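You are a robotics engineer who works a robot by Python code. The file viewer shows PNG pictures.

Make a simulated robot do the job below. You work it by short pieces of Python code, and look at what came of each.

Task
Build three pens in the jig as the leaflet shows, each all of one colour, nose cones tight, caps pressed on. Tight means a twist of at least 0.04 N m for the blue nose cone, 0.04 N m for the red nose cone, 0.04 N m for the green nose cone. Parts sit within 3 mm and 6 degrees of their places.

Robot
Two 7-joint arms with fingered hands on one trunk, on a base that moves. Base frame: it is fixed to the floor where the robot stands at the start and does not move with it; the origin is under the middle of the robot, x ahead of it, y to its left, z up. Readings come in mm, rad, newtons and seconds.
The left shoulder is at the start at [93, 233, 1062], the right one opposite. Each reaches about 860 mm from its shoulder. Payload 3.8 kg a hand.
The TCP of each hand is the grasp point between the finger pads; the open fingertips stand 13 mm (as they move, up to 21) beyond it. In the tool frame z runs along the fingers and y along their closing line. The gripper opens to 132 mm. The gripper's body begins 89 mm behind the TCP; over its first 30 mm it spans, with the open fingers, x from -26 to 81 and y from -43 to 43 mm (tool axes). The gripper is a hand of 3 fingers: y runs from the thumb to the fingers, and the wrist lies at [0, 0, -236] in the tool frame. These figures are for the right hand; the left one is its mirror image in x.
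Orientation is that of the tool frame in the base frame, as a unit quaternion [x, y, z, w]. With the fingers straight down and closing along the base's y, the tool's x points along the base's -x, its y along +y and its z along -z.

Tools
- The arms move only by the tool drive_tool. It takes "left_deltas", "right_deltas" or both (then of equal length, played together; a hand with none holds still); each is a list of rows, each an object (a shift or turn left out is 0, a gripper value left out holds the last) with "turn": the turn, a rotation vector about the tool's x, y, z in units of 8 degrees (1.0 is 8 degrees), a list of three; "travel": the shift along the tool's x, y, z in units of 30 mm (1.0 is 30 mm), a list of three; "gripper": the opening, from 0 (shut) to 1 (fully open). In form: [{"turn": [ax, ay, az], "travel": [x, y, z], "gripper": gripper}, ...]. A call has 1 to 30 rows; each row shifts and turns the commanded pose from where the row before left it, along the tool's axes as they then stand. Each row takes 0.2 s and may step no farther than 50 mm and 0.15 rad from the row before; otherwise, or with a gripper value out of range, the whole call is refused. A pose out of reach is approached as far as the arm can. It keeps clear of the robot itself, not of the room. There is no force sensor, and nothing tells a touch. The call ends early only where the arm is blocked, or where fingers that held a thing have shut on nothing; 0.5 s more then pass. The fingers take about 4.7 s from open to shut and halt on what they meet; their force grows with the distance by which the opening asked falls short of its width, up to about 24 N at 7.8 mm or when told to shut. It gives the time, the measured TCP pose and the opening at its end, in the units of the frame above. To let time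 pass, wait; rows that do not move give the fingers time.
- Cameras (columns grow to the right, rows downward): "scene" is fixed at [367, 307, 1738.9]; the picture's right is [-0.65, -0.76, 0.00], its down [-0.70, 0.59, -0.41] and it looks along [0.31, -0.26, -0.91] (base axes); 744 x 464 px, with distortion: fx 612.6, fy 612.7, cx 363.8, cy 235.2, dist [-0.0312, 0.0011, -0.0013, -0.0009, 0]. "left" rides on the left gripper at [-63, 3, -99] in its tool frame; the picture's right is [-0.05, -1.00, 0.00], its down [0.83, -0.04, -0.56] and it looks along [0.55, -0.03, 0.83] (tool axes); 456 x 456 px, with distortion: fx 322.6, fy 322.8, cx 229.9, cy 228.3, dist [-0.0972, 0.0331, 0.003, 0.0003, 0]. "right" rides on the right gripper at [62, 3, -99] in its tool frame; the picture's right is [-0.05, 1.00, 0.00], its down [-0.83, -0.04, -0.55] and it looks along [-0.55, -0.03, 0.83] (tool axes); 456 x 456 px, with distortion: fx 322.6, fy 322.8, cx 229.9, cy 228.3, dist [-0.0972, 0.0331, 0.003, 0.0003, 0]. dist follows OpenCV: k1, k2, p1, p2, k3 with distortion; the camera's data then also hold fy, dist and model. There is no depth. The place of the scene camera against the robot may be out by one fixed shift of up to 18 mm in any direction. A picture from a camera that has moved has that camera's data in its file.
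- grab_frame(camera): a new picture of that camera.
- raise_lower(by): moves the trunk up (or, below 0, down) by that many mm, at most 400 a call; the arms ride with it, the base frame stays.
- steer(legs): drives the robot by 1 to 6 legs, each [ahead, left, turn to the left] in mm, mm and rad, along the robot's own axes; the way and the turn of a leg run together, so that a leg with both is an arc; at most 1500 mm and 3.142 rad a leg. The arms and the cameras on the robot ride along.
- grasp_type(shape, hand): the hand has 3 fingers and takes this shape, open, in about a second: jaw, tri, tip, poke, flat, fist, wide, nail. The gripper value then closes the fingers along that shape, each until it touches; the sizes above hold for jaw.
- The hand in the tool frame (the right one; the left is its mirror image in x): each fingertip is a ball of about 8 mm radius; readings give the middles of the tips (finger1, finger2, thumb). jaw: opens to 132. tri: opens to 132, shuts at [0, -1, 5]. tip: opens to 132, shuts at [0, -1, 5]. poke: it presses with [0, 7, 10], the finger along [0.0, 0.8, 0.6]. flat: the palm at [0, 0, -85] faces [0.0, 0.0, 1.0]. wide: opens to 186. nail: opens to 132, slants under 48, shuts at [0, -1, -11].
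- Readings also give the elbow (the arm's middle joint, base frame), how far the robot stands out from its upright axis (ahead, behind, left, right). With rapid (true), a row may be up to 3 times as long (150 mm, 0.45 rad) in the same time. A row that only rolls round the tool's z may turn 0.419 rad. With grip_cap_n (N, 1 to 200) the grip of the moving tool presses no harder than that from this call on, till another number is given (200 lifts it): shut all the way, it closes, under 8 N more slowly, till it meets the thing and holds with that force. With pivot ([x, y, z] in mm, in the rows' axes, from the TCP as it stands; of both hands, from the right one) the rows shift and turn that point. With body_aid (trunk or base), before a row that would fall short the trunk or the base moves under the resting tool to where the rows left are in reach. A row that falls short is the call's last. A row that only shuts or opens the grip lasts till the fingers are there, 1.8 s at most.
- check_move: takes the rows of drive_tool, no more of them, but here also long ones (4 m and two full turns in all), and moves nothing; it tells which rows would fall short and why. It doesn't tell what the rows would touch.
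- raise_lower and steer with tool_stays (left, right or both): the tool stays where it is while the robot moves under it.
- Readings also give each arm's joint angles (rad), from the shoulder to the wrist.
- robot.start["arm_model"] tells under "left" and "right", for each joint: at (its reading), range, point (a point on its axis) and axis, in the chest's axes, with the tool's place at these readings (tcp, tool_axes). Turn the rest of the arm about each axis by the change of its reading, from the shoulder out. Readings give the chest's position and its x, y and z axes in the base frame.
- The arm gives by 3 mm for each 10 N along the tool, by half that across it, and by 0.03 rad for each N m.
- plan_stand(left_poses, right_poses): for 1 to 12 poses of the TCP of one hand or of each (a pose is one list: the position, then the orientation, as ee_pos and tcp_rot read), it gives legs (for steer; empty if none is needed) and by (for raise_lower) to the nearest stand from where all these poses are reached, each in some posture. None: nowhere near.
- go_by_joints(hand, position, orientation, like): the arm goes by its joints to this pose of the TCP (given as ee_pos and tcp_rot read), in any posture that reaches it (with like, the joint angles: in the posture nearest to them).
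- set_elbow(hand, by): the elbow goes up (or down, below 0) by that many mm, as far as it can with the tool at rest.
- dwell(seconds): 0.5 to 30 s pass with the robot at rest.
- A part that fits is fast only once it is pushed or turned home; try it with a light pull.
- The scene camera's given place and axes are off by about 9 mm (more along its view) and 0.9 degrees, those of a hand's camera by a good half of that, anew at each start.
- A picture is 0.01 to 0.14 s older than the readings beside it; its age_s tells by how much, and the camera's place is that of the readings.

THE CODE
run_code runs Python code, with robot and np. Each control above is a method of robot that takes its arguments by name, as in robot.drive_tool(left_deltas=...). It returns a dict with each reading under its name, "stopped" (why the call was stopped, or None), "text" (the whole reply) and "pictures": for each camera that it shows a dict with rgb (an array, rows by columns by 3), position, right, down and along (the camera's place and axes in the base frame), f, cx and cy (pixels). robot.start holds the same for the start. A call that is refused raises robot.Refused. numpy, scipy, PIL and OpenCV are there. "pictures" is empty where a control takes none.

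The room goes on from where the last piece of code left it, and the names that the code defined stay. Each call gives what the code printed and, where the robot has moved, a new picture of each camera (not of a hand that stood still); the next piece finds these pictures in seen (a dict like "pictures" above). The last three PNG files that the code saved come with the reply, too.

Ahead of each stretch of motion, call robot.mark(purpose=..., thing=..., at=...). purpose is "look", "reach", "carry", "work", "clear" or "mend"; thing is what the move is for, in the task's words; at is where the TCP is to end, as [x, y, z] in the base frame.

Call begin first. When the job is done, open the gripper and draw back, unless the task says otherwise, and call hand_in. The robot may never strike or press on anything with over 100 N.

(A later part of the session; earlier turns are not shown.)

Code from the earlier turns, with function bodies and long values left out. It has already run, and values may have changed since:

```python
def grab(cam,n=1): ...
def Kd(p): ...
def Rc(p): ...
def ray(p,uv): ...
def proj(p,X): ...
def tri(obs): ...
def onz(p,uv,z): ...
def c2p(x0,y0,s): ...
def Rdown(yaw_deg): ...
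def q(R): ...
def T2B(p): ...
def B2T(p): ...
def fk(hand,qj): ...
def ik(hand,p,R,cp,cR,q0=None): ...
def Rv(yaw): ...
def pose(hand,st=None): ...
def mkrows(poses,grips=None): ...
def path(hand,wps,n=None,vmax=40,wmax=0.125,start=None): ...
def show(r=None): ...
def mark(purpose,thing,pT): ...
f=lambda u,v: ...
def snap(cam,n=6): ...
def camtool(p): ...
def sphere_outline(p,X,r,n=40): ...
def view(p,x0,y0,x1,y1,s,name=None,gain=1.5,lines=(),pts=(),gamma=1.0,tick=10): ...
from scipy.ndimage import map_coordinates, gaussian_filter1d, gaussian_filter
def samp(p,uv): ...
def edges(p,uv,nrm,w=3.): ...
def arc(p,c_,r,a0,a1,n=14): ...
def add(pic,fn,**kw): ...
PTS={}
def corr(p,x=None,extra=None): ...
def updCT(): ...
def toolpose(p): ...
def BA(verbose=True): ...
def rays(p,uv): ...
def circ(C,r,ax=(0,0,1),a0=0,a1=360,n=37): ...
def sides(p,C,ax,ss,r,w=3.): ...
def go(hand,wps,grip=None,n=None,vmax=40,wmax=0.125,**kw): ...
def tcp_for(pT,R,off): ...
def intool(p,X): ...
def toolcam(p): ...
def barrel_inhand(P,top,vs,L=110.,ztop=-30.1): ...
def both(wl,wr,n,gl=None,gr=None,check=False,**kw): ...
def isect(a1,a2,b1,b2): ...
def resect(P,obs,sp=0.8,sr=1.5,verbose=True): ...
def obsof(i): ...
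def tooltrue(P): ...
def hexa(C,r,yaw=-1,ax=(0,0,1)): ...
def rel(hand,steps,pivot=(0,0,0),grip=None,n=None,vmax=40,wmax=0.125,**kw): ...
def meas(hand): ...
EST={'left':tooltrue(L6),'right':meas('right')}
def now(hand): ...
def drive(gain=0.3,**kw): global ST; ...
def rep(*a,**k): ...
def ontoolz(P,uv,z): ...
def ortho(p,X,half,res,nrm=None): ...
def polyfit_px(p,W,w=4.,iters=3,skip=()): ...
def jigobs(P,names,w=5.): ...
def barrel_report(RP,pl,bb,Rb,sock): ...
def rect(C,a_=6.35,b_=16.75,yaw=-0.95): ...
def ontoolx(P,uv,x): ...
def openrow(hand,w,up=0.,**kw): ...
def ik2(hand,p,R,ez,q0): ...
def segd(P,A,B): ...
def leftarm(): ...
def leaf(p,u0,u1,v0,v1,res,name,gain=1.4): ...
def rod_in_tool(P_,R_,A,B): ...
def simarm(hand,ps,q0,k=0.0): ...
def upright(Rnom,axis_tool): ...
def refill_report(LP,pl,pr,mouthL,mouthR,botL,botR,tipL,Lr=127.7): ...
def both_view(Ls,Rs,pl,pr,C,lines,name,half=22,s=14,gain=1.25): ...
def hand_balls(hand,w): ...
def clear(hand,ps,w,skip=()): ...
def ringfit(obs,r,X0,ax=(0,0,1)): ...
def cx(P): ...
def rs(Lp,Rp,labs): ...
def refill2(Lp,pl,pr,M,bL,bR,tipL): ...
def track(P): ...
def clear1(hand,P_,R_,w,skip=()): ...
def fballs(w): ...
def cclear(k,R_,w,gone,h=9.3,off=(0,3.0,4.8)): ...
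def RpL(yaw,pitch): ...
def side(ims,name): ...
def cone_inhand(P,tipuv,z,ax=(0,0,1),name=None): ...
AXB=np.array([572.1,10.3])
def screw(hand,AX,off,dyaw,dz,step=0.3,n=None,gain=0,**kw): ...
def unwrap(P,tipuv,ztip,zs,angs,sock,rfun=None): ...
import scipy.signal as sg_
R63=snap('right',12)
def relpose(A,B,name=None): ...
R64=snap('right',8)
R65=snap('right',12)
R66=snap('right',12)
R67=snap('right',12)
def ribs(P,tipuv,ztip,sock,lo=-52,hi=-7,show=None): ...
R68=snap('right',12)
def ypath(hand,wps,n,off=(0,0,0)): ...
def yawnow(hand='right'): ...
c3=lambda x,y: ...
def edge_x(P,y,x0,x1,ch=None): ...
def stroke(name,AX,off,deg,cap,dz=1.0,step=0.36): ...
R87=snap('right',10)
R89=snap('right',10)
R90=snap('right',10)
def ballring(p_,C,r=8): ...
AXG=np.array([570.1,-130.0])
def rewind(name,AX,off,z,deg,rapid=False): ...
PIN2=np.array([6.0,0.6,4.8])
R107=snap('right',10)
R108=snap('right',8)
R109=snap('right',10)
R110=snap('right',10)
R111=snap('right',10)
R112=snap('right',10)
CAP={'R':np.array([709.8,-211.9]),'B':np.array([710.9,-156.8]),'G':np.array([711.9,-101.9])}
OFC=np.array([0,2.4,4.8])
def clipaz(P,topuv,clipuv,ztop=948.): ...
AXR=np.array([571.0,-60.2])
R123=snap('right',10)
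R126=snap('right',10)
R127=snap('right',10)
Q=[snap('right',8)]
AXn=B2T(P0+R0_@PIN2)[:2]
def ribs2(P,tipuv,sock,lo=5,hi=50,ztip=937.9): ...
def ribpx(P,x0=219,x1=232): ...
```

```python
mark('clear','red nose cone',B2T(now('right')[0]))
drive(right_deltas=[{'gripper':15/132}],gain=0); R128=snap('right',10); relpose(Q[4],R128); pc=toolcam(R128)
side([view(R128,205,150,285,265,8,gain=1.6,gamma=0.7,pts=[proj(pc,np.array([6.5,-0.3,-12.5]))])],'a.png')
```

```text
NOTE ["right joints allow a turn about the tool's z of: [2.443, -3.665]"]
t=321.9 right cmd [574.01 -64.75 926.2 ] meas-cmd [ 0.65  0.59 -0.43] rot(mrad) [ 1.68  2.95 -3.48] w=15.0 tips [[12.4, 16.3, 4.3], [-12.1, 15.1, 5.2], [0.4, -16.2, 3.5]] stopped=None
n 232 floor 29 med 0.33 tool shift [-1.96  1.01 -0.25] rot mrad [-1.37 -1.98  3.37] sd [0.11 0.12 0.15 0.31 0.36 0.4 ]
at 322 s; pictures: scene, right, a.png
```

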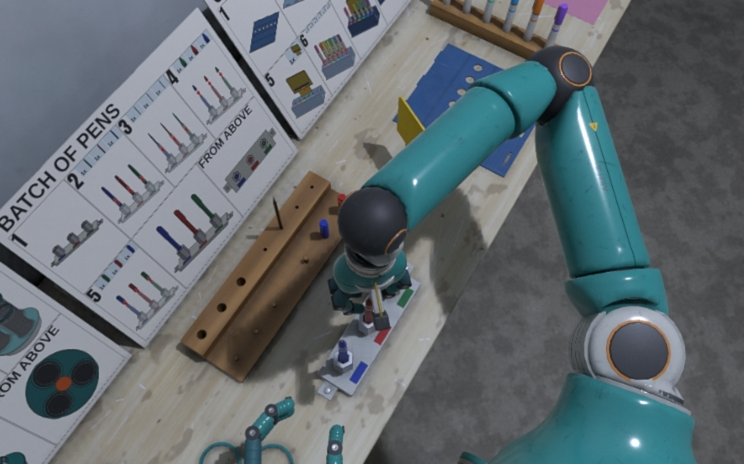

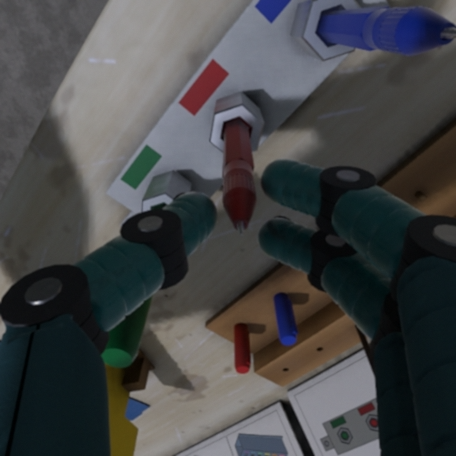

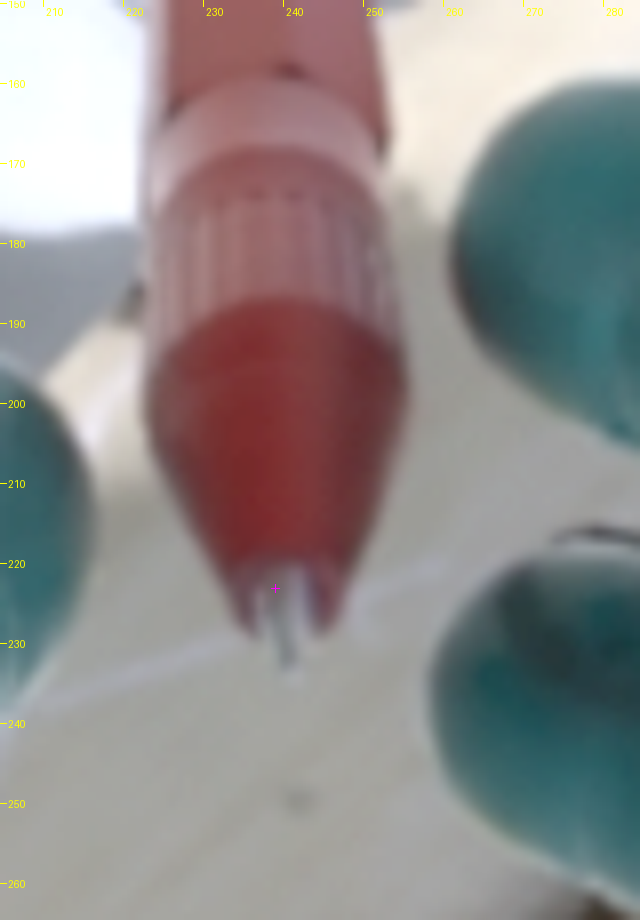

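```python
def ribs3(P,tipuv,sock,ztip=937.9):
    """open hand: both outlines known; mean of the rib phases left and right, against the barrel's corner edges"""
    p=corr(P,None,P.get('extra')); Tp=onz(p,tipuv,ztip); S=T2B([*sock,822.]); ax=(Tp-S)/np.linalg.norm(Tp-S)
    o1=sides(p,Tp,ax,np.array([916,918,920,922])-ztip,6.0,2.5); o2=sides(p,Tp,ax,np.array([884,888,892,896])-ztip,6.4,2.5); lat=o1[4]
    d1=np.median(o1[1]+o1[2])/2; d2=np.median(o2[1]+o2[2])/2; A=Tp+ax*(919-ztip)+lat*d1; B=Tp+ax*(890-ztip)+lat*d2; ax=(A-B)/np.linalg.norm(A-B)
    dv=p['position']-A; dv-=ax*(dv@ax); e1=dv/np.linalg.norm(dv); e2=np.cross(ax,e1); angs=np.arange(-70,70.1,0.5); a=np.radians(angs)
    def U(zs,r):
        X=A+(zs[:,None,None]-919)*ax+r*(np.cos(a)[None,:,None]*e1+np.sin(a)[None,:,None]*e2); return samp(p,proj(p,X.reshape(-1,3)).reshape(len(zs),len(a),2))
    c=U(np.arange(916.5,922,0.2),5.9).mean((0,2)); c-=gaussian_filter1d(c,14); ph=[]
    for lo,hi in ((-50,-5),(5,50)):
        w=np.clip(np.sin(np.pi*(angs-lo)/(hi-lo)),0,1)*((angs>lo)&(angs<hi)); F=(c*w*np.exp(2j*np.pi*angs/15)).sum()/w.sum(); ph.append(np.degrees(np.angle(F))/24%15)
    g=np.linalg.norm(gaussian_filter1d(U(np.arange(886,896,0.2),6.9).mean(0),4,axis=0,order=1),axis=1); pk=sg_.find_peaks(g,height=0.15)[0]; hx=angs[pk]; k=np.abs(hx)<42
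    h=U(np.arange(897,903,0.1),6.4).mean(2).min(0); h=gaussian_filter1d(h,6)-gaussian_filter1d(h,30); hs=angs[sg_.find_peaks(-h,height=0.8)[0]]; hs=hs[np.abs(hs)<42]
    az=np.degrees(np.arctan2(*(B2T(e1)[[1,0]])))
    print(f'az {az:.1f} ribs {np.round(ph,1)} edges {hx[k]} {g[pk][k].round(1)} spots {hs} rib(+side)-edge {np.round((ph[1]-hx[k])%15,1)} -spot {np.round((ph[1]-hs)%15,1)} world {np.round((az+hx[k])%60,1)}')
for P,uv in ((R87,(235.7,223.4)),(R123,(241.3,223.7)),(R126,(241.7,235.2)),(R127,(239.8,220.7)),(R128,(240.3,223.8))): ribs3(P,uv,AXR)
```

```text
az 154.1 ribs [14.3  4.4] edges [-35.  25.] [0.6 2.6] spots [-35.5  21.5] rib(+side)-edge [9.4 9.4] -spot [ 9.9 12.9] world [59.1 59.1]
az -158.6 ribs [6.3 9.9] edges [-28.  32.] [1.8 1.5] spots [-25.5  28.5] rib(+side)-edge [7.9 7.9] -spot [ 5.4 11.4] world [53.4 53.4]
az -159.1 ribs [11.9  2. ] edges [-20.5  40. ] [1.4 1.2] spots [-21.5  37. ] rib(+side)-edge [7.5 7. ] -spot [ 8.5 10. ] world [0.4 0.9]
az -158.6 ribs [13.1  3.5] edges [-21.   39.5] [1.3 1.4] spots [-19.   36.5] rib(+side)-edge [9.5 9. ] -spot [ 7.5 12. ] world [0.4 0.9]
az 132.9 ribs [ 9.1 14.9] edges [-12.5] [0.6] spots [-12.5] rib(+side)-edge [12.4] -spot [12.4] world [0.4]
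at 322 s; pictures: none, as the robot has not moved
```

```python
mark('look','red nose cone',B2T(now('right')[0])-np.array([0,0,9]))
drive(right_deltas=[{'gripper':0.0}],grip_cap_n=12,gain=0); T0=snap('right',4)
drive(right_deltas=[{'travel':[0,0,9/30]}],gain=0); T1=snap('right',1); T1b=snap('right',4)
r=robot.dwell(seconds=1.5); ST=r; print(r['clock'],B2T(meas('right')[0]-now('right')[0]),r['right_fingertips']); T2=snap('right',4)
relpose(R128,T0); relpose(T0,T1); relpose(T0,T1b); relpose(T0,T2)
side([view(x,205,150,285,265,7,gain=1.6,gamma=0.7) for x in (T0,T1b,T2)],'a.png')
```

```text
NOTE ["right joints allow a turn about the tool's z of: [2.443, -3.665]"]
t=323.2 right cmd [574.01 -64.75 926.2 ] meas-cmd [ 0.29  0.17 -0.73] rot(mrad) [ 2.1   3.99 -3.36] w=1.8 tips [[12.4, 10.8, 5.9], [-12.3, 1.3, 2.1], [0.4, -8.0, 4.0]] stopped=None
NOTE ["right joints allow a turn about the tool's z of: [2.443, -3.665]"]
t=323.8 right cmd [574.01 -64.75 917.2 ] meas-cmd [-1.04  0.15  4.72] rot(mrad) [ 3.12  0.18 -4.06] w=1.8 tips [[12.4, 10.8, 5.9], [-12.3, 1.3, 2.1], [0.0, -8.1, 3.1]] stopped=None
325.3 [-0.9  -0.01  4.68] [[12.4, 10.8, 5.9], [-12.3, 1.3, 2.1], [0.0, -8.1, 3.1]]
n 231 floor 28 med 0.16 tool shift [-0.01 -0.38  0.41] rot mrad [ 0.77 -0.21 -0.06] sd [0.03 0.04 0.06 0.14 0.14 0.14]
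n 236 floor 31 med 0.55 tool shift [ 0.35 -0.15  3.98] rot mrad [-4.84 -1.01  1.89] sd [0.19 0.23 0.3  0.63 0.72 0.77]
n 236 floor 31 med 0.55 tool shift [ 0.35 -0.27  3.89] rot mrad [-4.99 -0.8   1.55] sd [0.19 0.23 0.33 0.59 0.72 0.8 ]
n 236 floor 31 med 0.55 tool shift [ 0.11 -0.14  3.95] rot mrad [-5.92  0.3   1.12] sd [0.21 0.21 0.33 0.6  0.75 0.8 ]
at 325 s; pictures: scene, right, a.png
```

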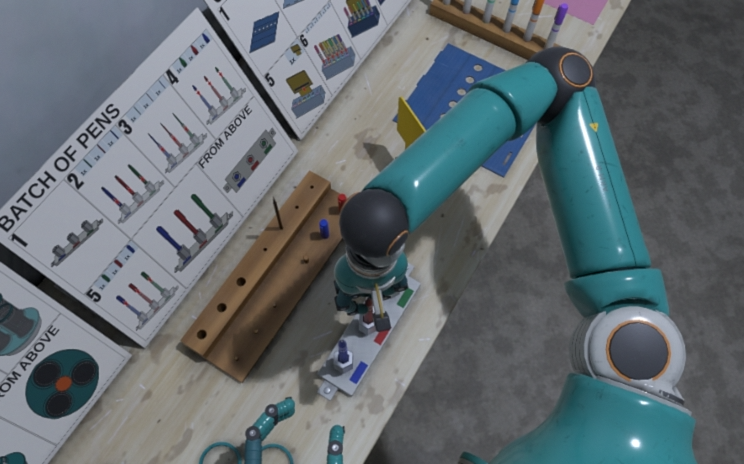

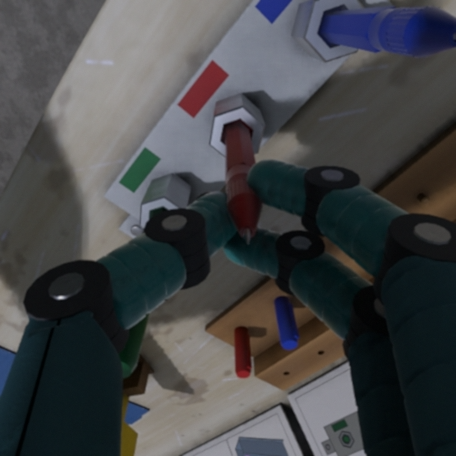

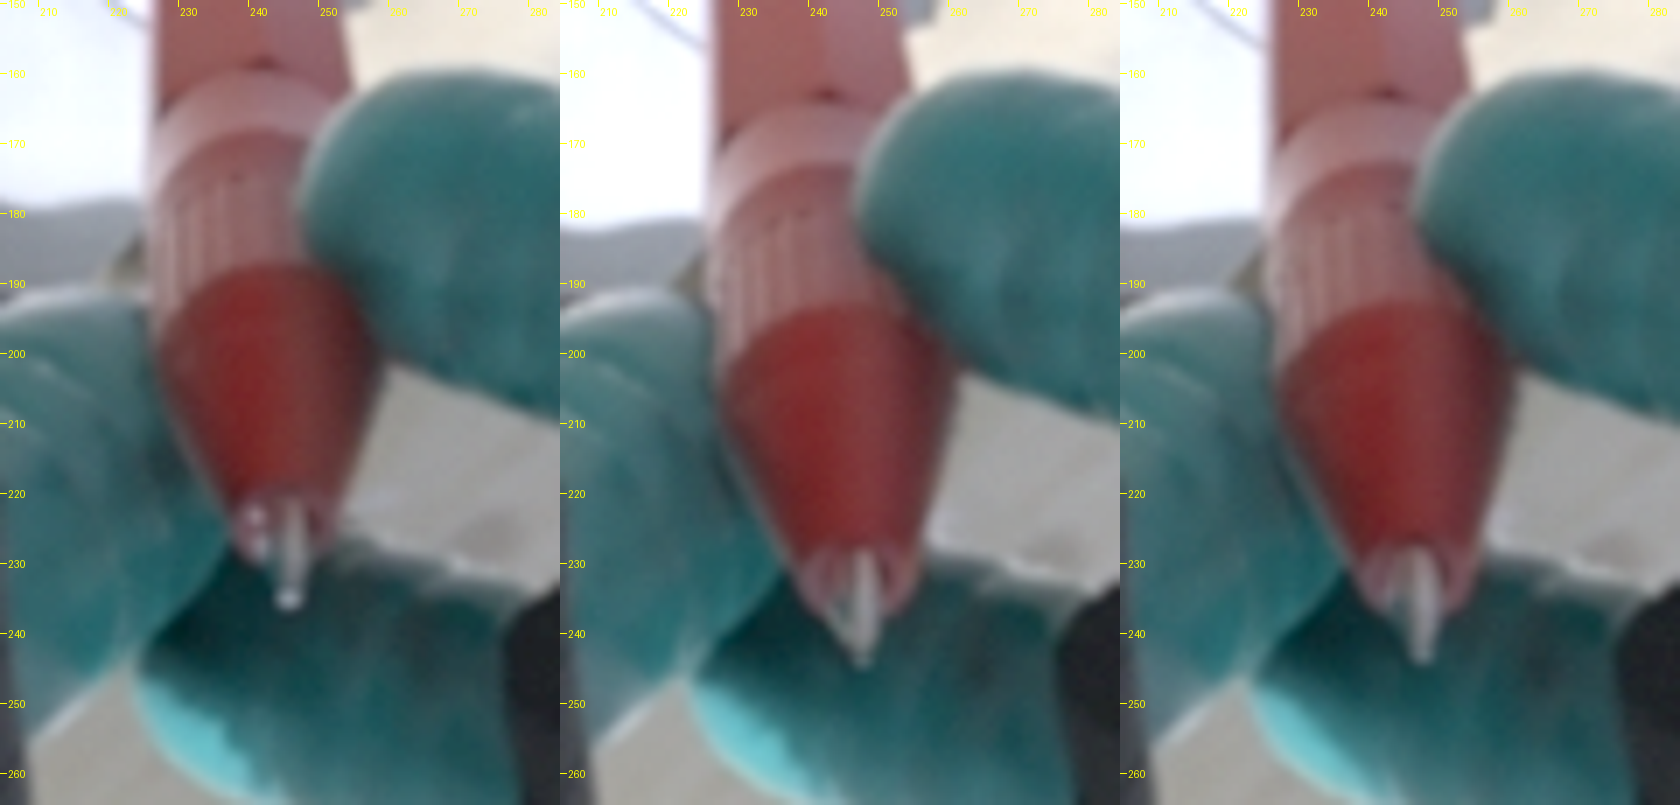

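```python
L0=snap('left',8)
drive(right_deltas=[{'travel':[0,0,-9/30]}],gain=0); T3=snap('right',6); L3=snap('left',8)
relpose(T0,T3)
side([view(x,205,150,285,265,7,gain=1.6,gamma=0.7) for x in (T0,T2,T3)],'a.png')
side([view(x,200,75,245,150,11,gain=1.4,gamma=0.7) for x in (L0,L3)],'b.png')
```

```text
NOTE ["right joints allow a turn about the tool's z of: [2.443, -3.665]"]
t=325.7 right cmd [574.01 -64.75 926.2 ] meas-cmd [-0.11  0.52 -1.6 ] rot(mrad) [ 3.06  3.57 -1.5 ] w=1.6 tips [[12.4, 10.8, 5.9], [-12.3, 1.3, 2.1], [0.0, -8.1, 3.1]] stopped=None
n 239 floor 31 med 0.16 tool shift [-0.01 -0.37  1.11] rot mrad [-1.05  1.66  0.53] sd [0.03 0.04 0.06 0.14 0.14 0.15]
at 326 s; pictures: scene, a.png, b.png
```

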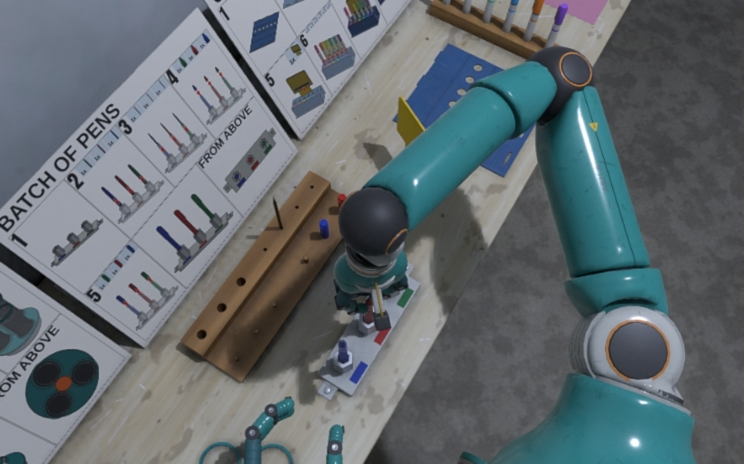

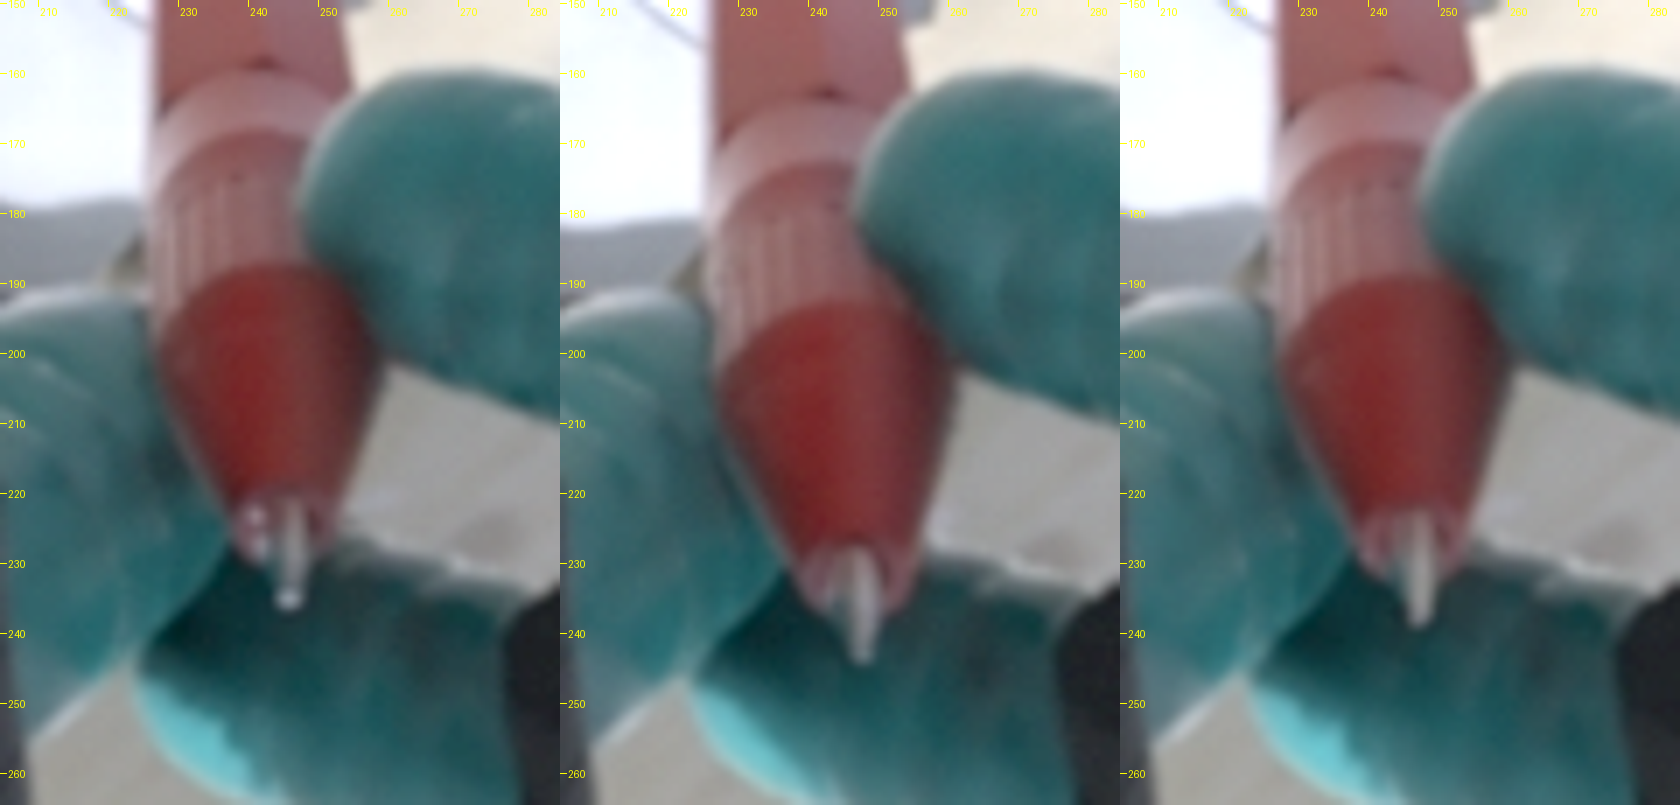

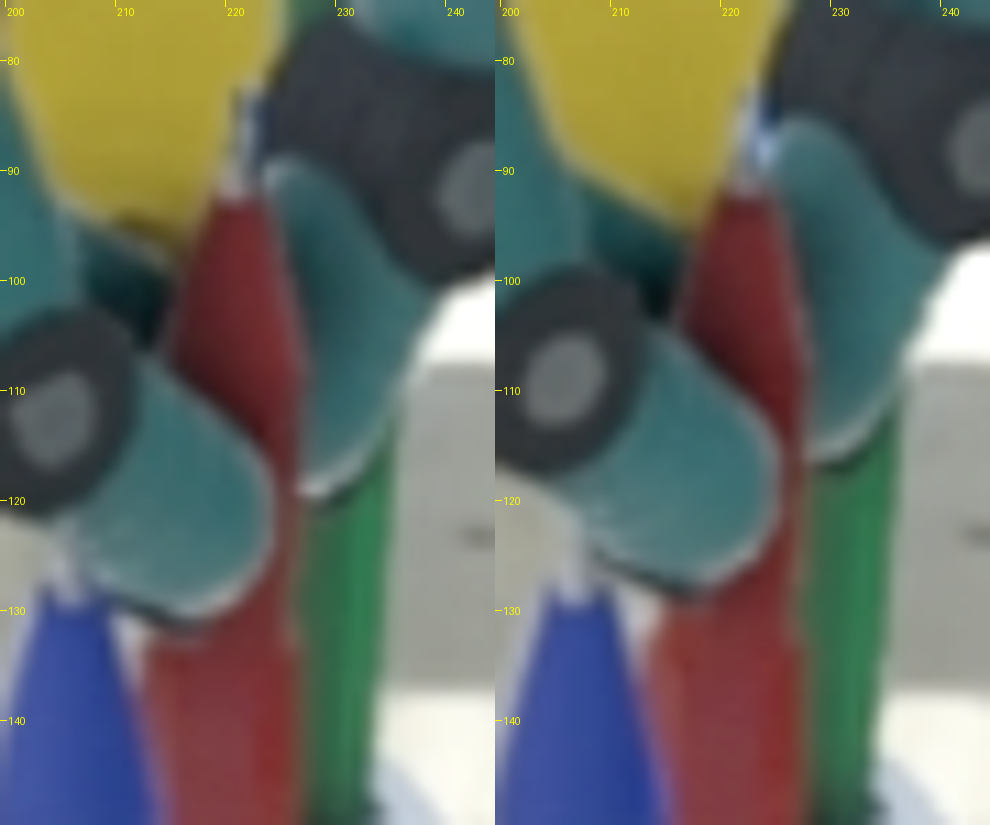

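```python
mark('clear','red nose cone',(574,-65,965))
drive(right_deltas=[{'gripper':16/132}],gain=0.3)
c0=B2T(now('right')[0]+now('right')[1]@OFC); y0=yawnow()
ps=ypath('right',[(0,None,y0),(0.2,[c0[0],c0[1],960],y0-3),(0.52,[640,-128,955],-80),(0.85,[702,-205,904],-110),(1,[*CAP['R'],876],-112)],16,OFC)
print(y0,clear('right',ps[2:],16)); t_=robot.check_move(right_deltas=mkrows(ps))['text']; print(t_[:100])
mark('reach','red cap',tcp_for([*CAP['R'],846],Rv(-112),OFC))
if t_.startswith('every'):
    drive(right_deltas=mkrows(ps))
    R130=snap('right',8)
    pr=corr(R130); names=['capR','capB','refKb','refGb','refBb','refRb']
    view(R130,0,0,456,456,3,'a.png',pts=[proj(pr,PTS[k]) for k in names],tick=20,gamma=0.8); print({k:proj(pr,PTS[k]).round() for k in names})
```

```text
NOTE ["right joints allow a turn about the tool's z of: [2.443, -3.665]"]
t=327.0 right cmd [574.01 -64.75 926.2 ] meas-cmd [-0.28 -0.12 -0.35] rot(mrad) [ 0.97  2.83 -0.78] w=16.2 tips [[11.8, 15.8, 4.6], [-12.3, 14.8, 5.8], [0.0, -16.9, 4.0]] stopped=None
max step 27.3 max turn 0.116
-46.48353403996509 {'K': 48, 'penR': 3, 'penG': 18, 'penB': 36, 'capR': 14, 'capB': 39, 'hub': 259, 'peg1': 172, 'peg2': 192, 'peg3': 218, 'lefthand': 105}
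every row is in reach
right fingertips at the last pose, as now bent (base frame): [[755.0, 27.0, 87
NOTE ["right joints allow a turn about the tool's z of: [1.92, -4.014]"]
t=330.6 right cmd [ 707.57 -211.    880.8 ] meas-cmd [0.05 0.04 0.2 ] rot(mrad) [0.36 3.05 5.65] w=16.7 tips [[11.8, 15.8, 4.6], [-12.3, 14.8, 5.8], [0.0, -16.9, 4.0]] stopped=None
{'capR': array([247., 187.]), 'capB': array([185.,  55.]), 'refKb': array([ 315., -149.]), 'refGb': array([347.,   6.]), 'refBb': array([370., 114.]), 'refRb': array([ 281., -666.])}
at 331 s; pictures: scene, right, a.png
```

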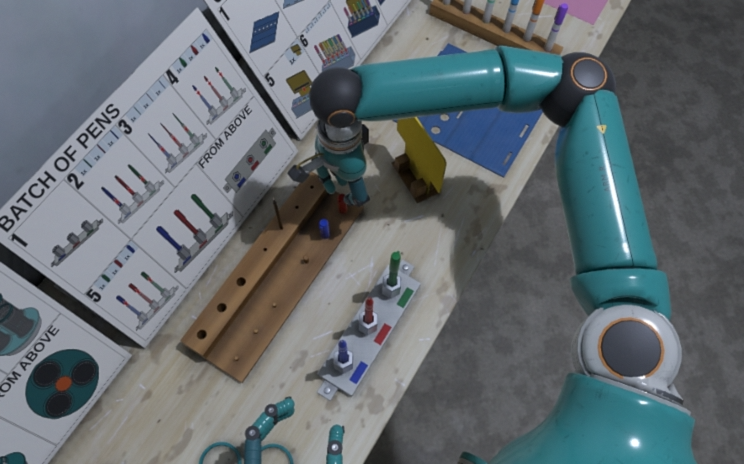

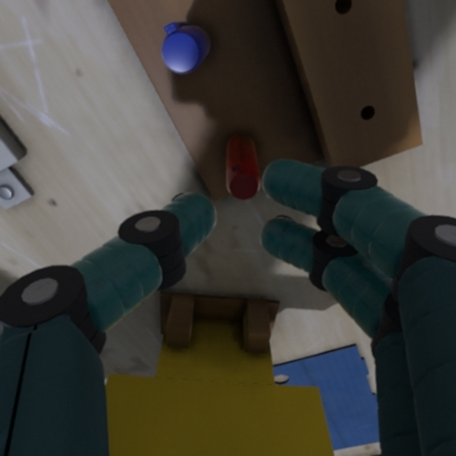

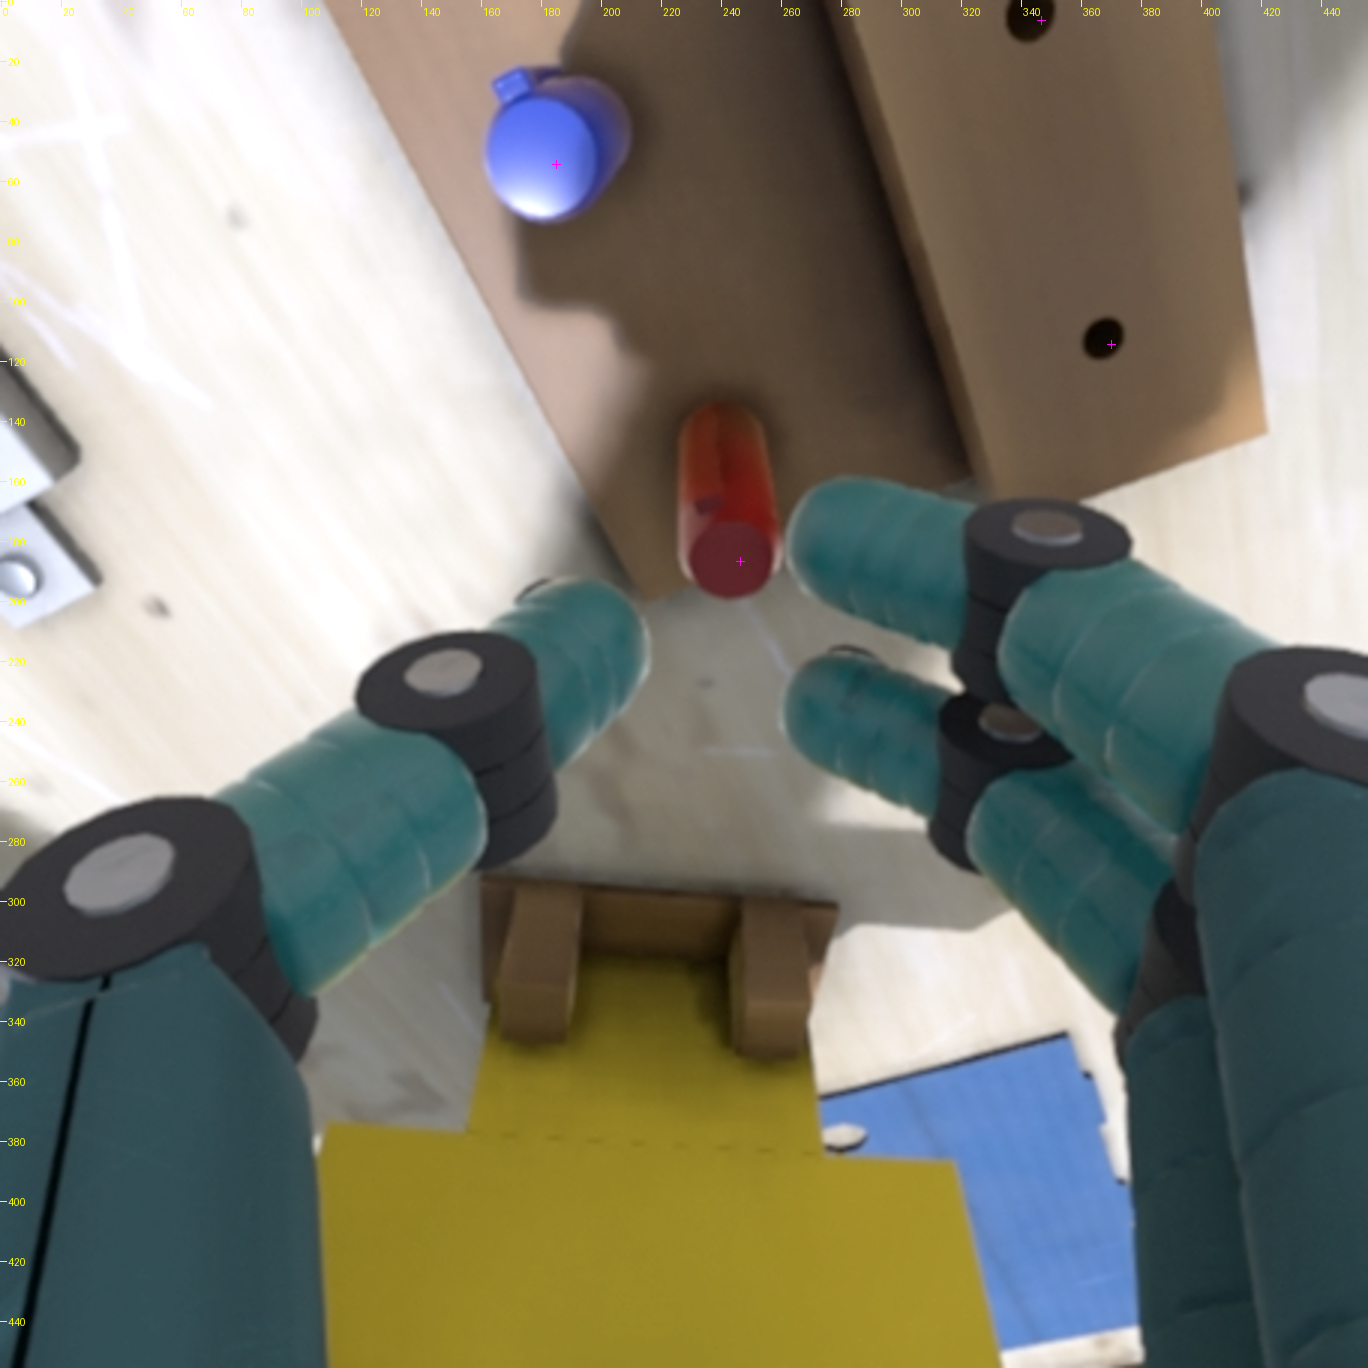

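```python
view(R130,0,0,456,456,3,'a.png',tick=50)
```

```text
at 331 s; pictures: a.png
```

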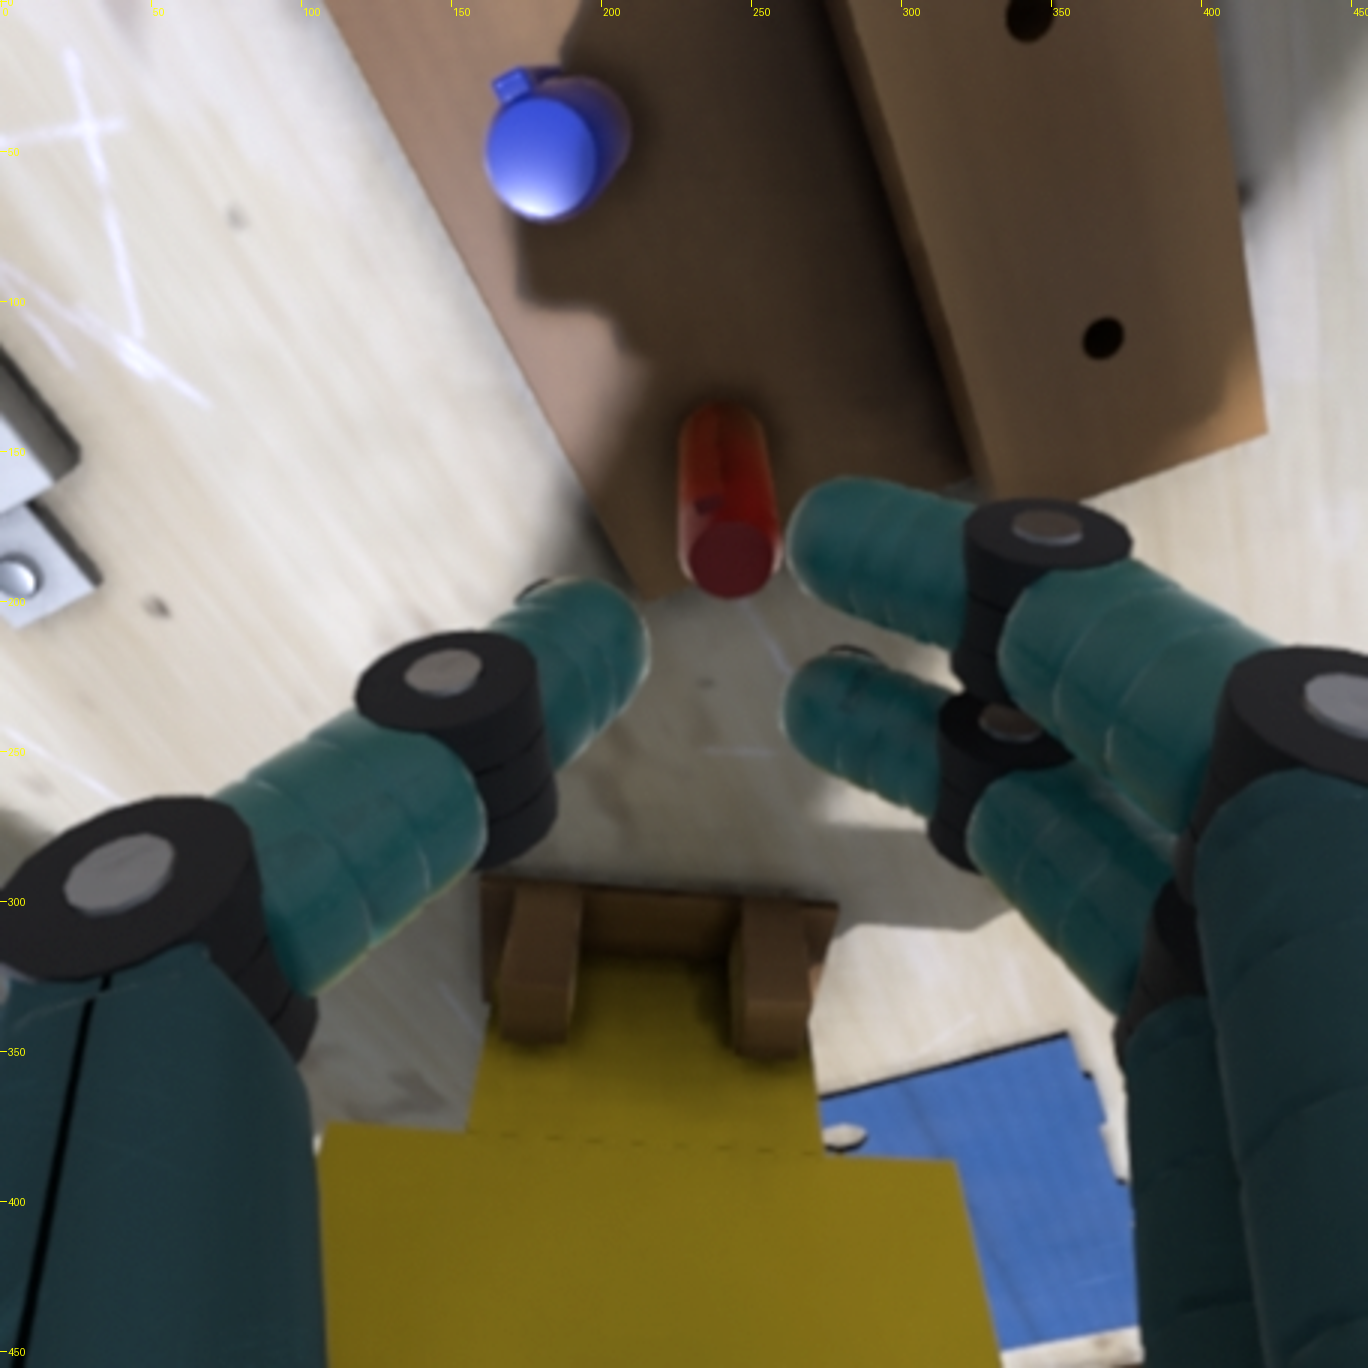

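```python
pr=resect(R130,{'refBb':c3(1103,338),'capR':c3(731,560),'capB':c3(541,157),'refGb':c3(1030,17)})
print(B2T(onz(pr,c3(731,560),855.5)),B2T(onz(pr,c3(541,157),855.5)))
tt=tooltrue(R130); print(B2T(tt[0]),B2T(EST['right'][0]),B2T(meas('right')[0]))
clipaz(R130,c3(731,560),c3(707,505),855.5)
clipaz(R130,c3(541,157),c3(513,82),855.5)
print(ST['right_gripper_width'],ST['right_fingertips'])
```

```text
resect [ 1.3  -0.92 -0.25  0.79 -1.68 -0.58] rms 0.55
[ 710.11 -211.87  855.5 ] [ 711.07 -156.63  855.5 ]
[ 708.14 -210.91  880.7 ] [ 707.59 -210.99  880.86] [ 707.63 -210.96  881.  ]
top [ 708.91 -210.77  855.5 ] dz 2.15 clip azimuth 90.0
top [ 709.84 -155.39  855.5 ] dz 2.0 clip azimuth 85.8
16.7 [[11.8, 15.8, 4.6], [-12.3, 14.8, 5.8], [0.0, -16.9, 4.0]]
at 331 s; pictures: none, as the robot has not moved
```

```python
EST['right']=tooltrue(R130)
CAP['R']=np.array([710.0,-211.9])
g_=tcp_for([*CAP['R'],845.3],Rv(-112),OFC)
mark('reach','red cap',g_)
go('right',[(g_,Rv(-112))],n=5)
drive(right_deltas=[{'gripper':0.0}],grip_cap_n=6,gain=0)
R131=snap('right',4)
view(R131,130,100,350,320,4,'a.png',tick=20)
```

```text
NOTE ["right joints allow a turn about the tool's z of: [1.92, -4.014]"]
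t=331.9 right cmd [ 707.77 -211.    850.1 ] meas-cmd [-1.33  0.31 -0.72] rot(mrad) [-0.43  4.14 -4.27] w=16.7 tips [[11.8, 15.8, 4.6], [-12.3, 14.8, 5.8], [0.0, -16.9, 4.0]] stopped=None
NOTE ["right joints allow a turn about the tool's z of: [1.92, -4.014]"]
t=333.2 right cmd [ 707.37 -210.91  849.88] meas-cmd [-0.71  0.33 -0.03] rot(mrad) [-0.61  1.18 -2.98] w=5.4 tips [[12.2, 10.3, 5.4], [-12.1, 10.1, 4.9], [0.0, -11.3, 3.8]] stopped=None
at 333 s; pictures: scene, right, a.png
```

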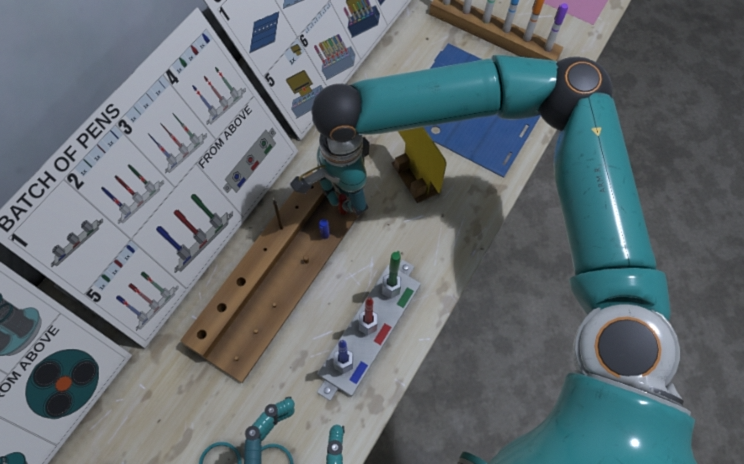

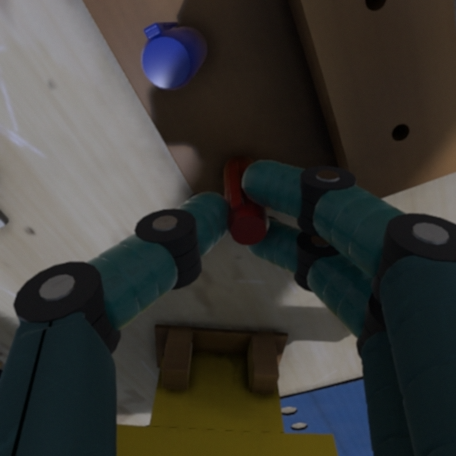

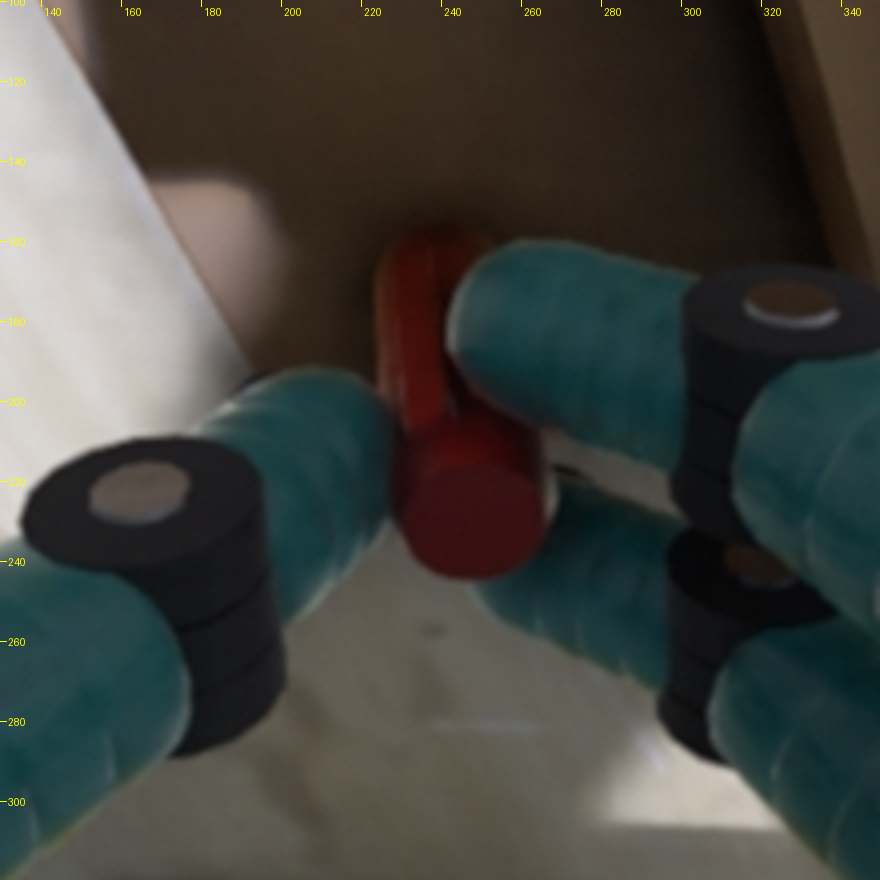

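```python
pc=toolcam(R131)
top=onz(pc,(248,230.2),-5.6); print('top in tool',top)
def capmodel(cb,ct,az):
    cb=np.array(cb,float);ct=np.array(ct,float); ax=(ct-cb)/np.linalg.norm(ct-cb); L=[]
    L+=[circ(cb,7.2,ax),circ(ct,6.3,ax),circ(ct-ax*3,7.2,ax)]
    return L
ls=[proj(pc,c) for c in capmodel([-0.3,2.8,41.8],top,0)]
view(R131,190,140,300,260,8,'a.png',gain=2.6,lines=ls)
P0,R0_=now('right'); kb=np.array([-0.3,2.8,41.8]); c0=B2T(P0+R0_@kb); y0=yawnow(); print(c0,y0)
ps=ypath('right',[(0,None,y0),(0.17,[c0[0],c0[1],845],y0),(0.33,[c0[0]-14,c0[1]+6,898],y0+12),(0.6,[655,-125,955],-25),(0.82,[596,-70,958],35),(1,[*AXR,948],67)],20,kb)
print(clear('right',ps,6,skip=('capR',)))
for p_,R_ in ps: print(B2T(p_+R_@kb),end=' ')
print(robot.check_move(right_deltas=mkrows(ps))['text'][:600])
```

```text
top in tool [-1.02  2.6  -5.6 ]
[ 709.81 -212.24  808.08] -112.07337446653554
max step 24.6 max turn 0.264
{'K': 29, 'penR': 35, 'penG': 57, 'penB': 58, 'capB': 32, 'hub': 282, 'peg1': 177, 'peg2': 214, 'peg3': 246, 'lefthand': 120}
[ 709.81 -212.24  808.08] [ 709.81 -212.24  811.72] [ 709.81 -212.24  820.08] [ 709.81 -212.24  832.29] [ 709.79 -212.24  846.05] [ 707.05 -211.28  863.61] [ 701.31 -208.98  883.23] [ 695.04 -205.72  899.84] [ 688.58 -196.22  914.84] [ 681.19 -179.64  929.64] [ 672.86 -159.51  942.48] [ 663.56 -139.36  951.56] [ 653.22 -122.59  955.21] [ 639.31 -106.43  956.4 ] [622.84 -90.34 957.29] [606.98 -77.1  957.84] [594.9  -69.47 957.98] [585.7  -65.09 956.54] [577.88 -61.81 953.29] [572.94 -60.39 949.86] [571.  -60.2 948. ] every row is in reach
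right fingertips at the last pose, as now bent (base frame): [[554.0, 107.0, 985.0], [556.0, 131.0, 985.0], [576.0, 117.0, 986.0]]
at 333 s; pictures: scene, a.png
```

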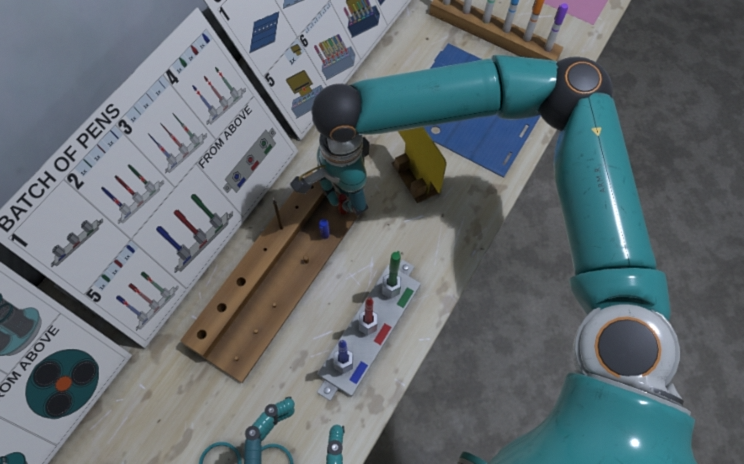

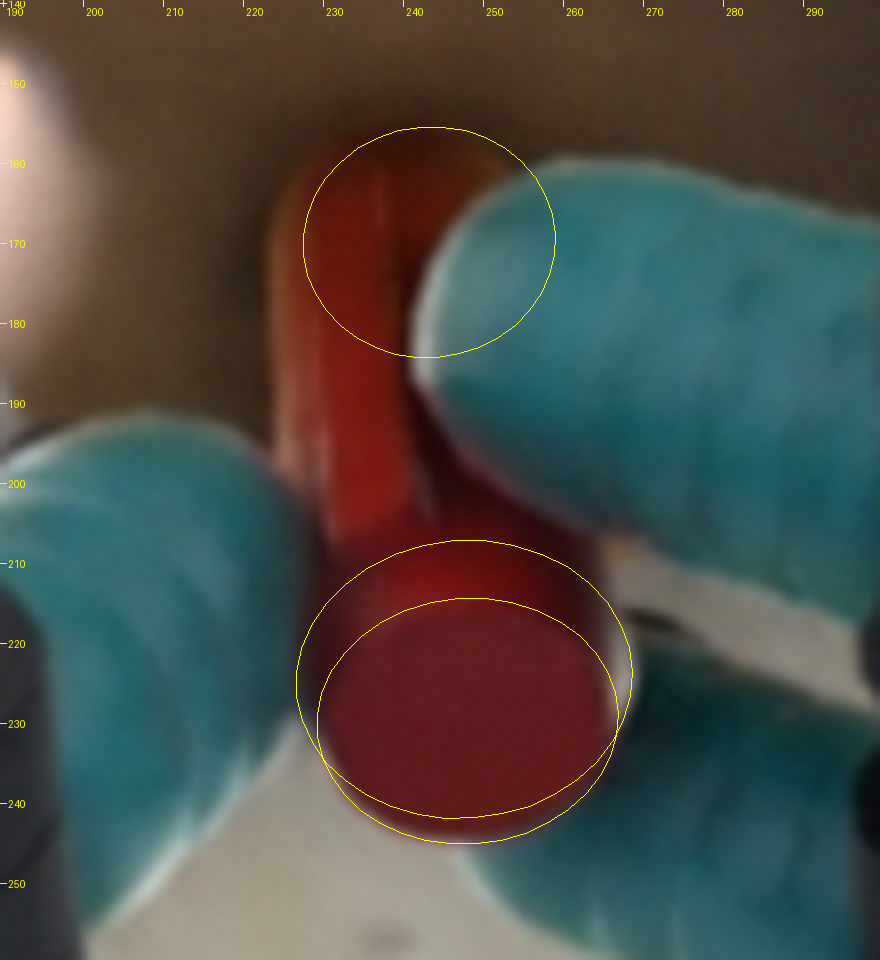

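```python
kb=np.array([-0.3,1.5,41.8]); c0=B2T(P0+R0_@kb)
ps=ypath('right',[(0,None,y0),(0.17,[c0[0],c0[1],845],y0),(0.33,[c0[0]-14,c0[1]+6,898],y0+12),(0.6,[655,-125,955],-25),(0.82,[596,-70,958],35),(1,[*AXR,948],66)],20,kb)
mark('carry','red cap',B2T(ps[-1][0]))
drive(right_deltas=mkrows(ps),rapid=True)
R132=snap('right',4); L132=snap('left',4)
pc=toolcam(R132)
ls=[proj(pc,c) for c in capmodel(kb,top,0)]
view(R132,190,120,300,260,7,'a.png',gain=1.8,lines=ls)
view(L132,130,0,330,200,5,'b.png',tick=20)
```

```text
max step 24.7 max turn 0.264
NOTE ["right joints allow a turn about the tool's z of: [4.363, -1.745]"]
t=337.6 right cmd [572.25 -61.08 989.8 ] meas-cmd [1.18 1.79 0.  ] rot(mrad) [-0.66 -1.89 -3.91] w=5.0 tips [[12.2, 10.3, 5.4], [-12.1, 10.1, 4.9], [0.0, -11.3, 3.8]] stopped=None
at 338 s; pictures: scene, right, a.png, b.png
```

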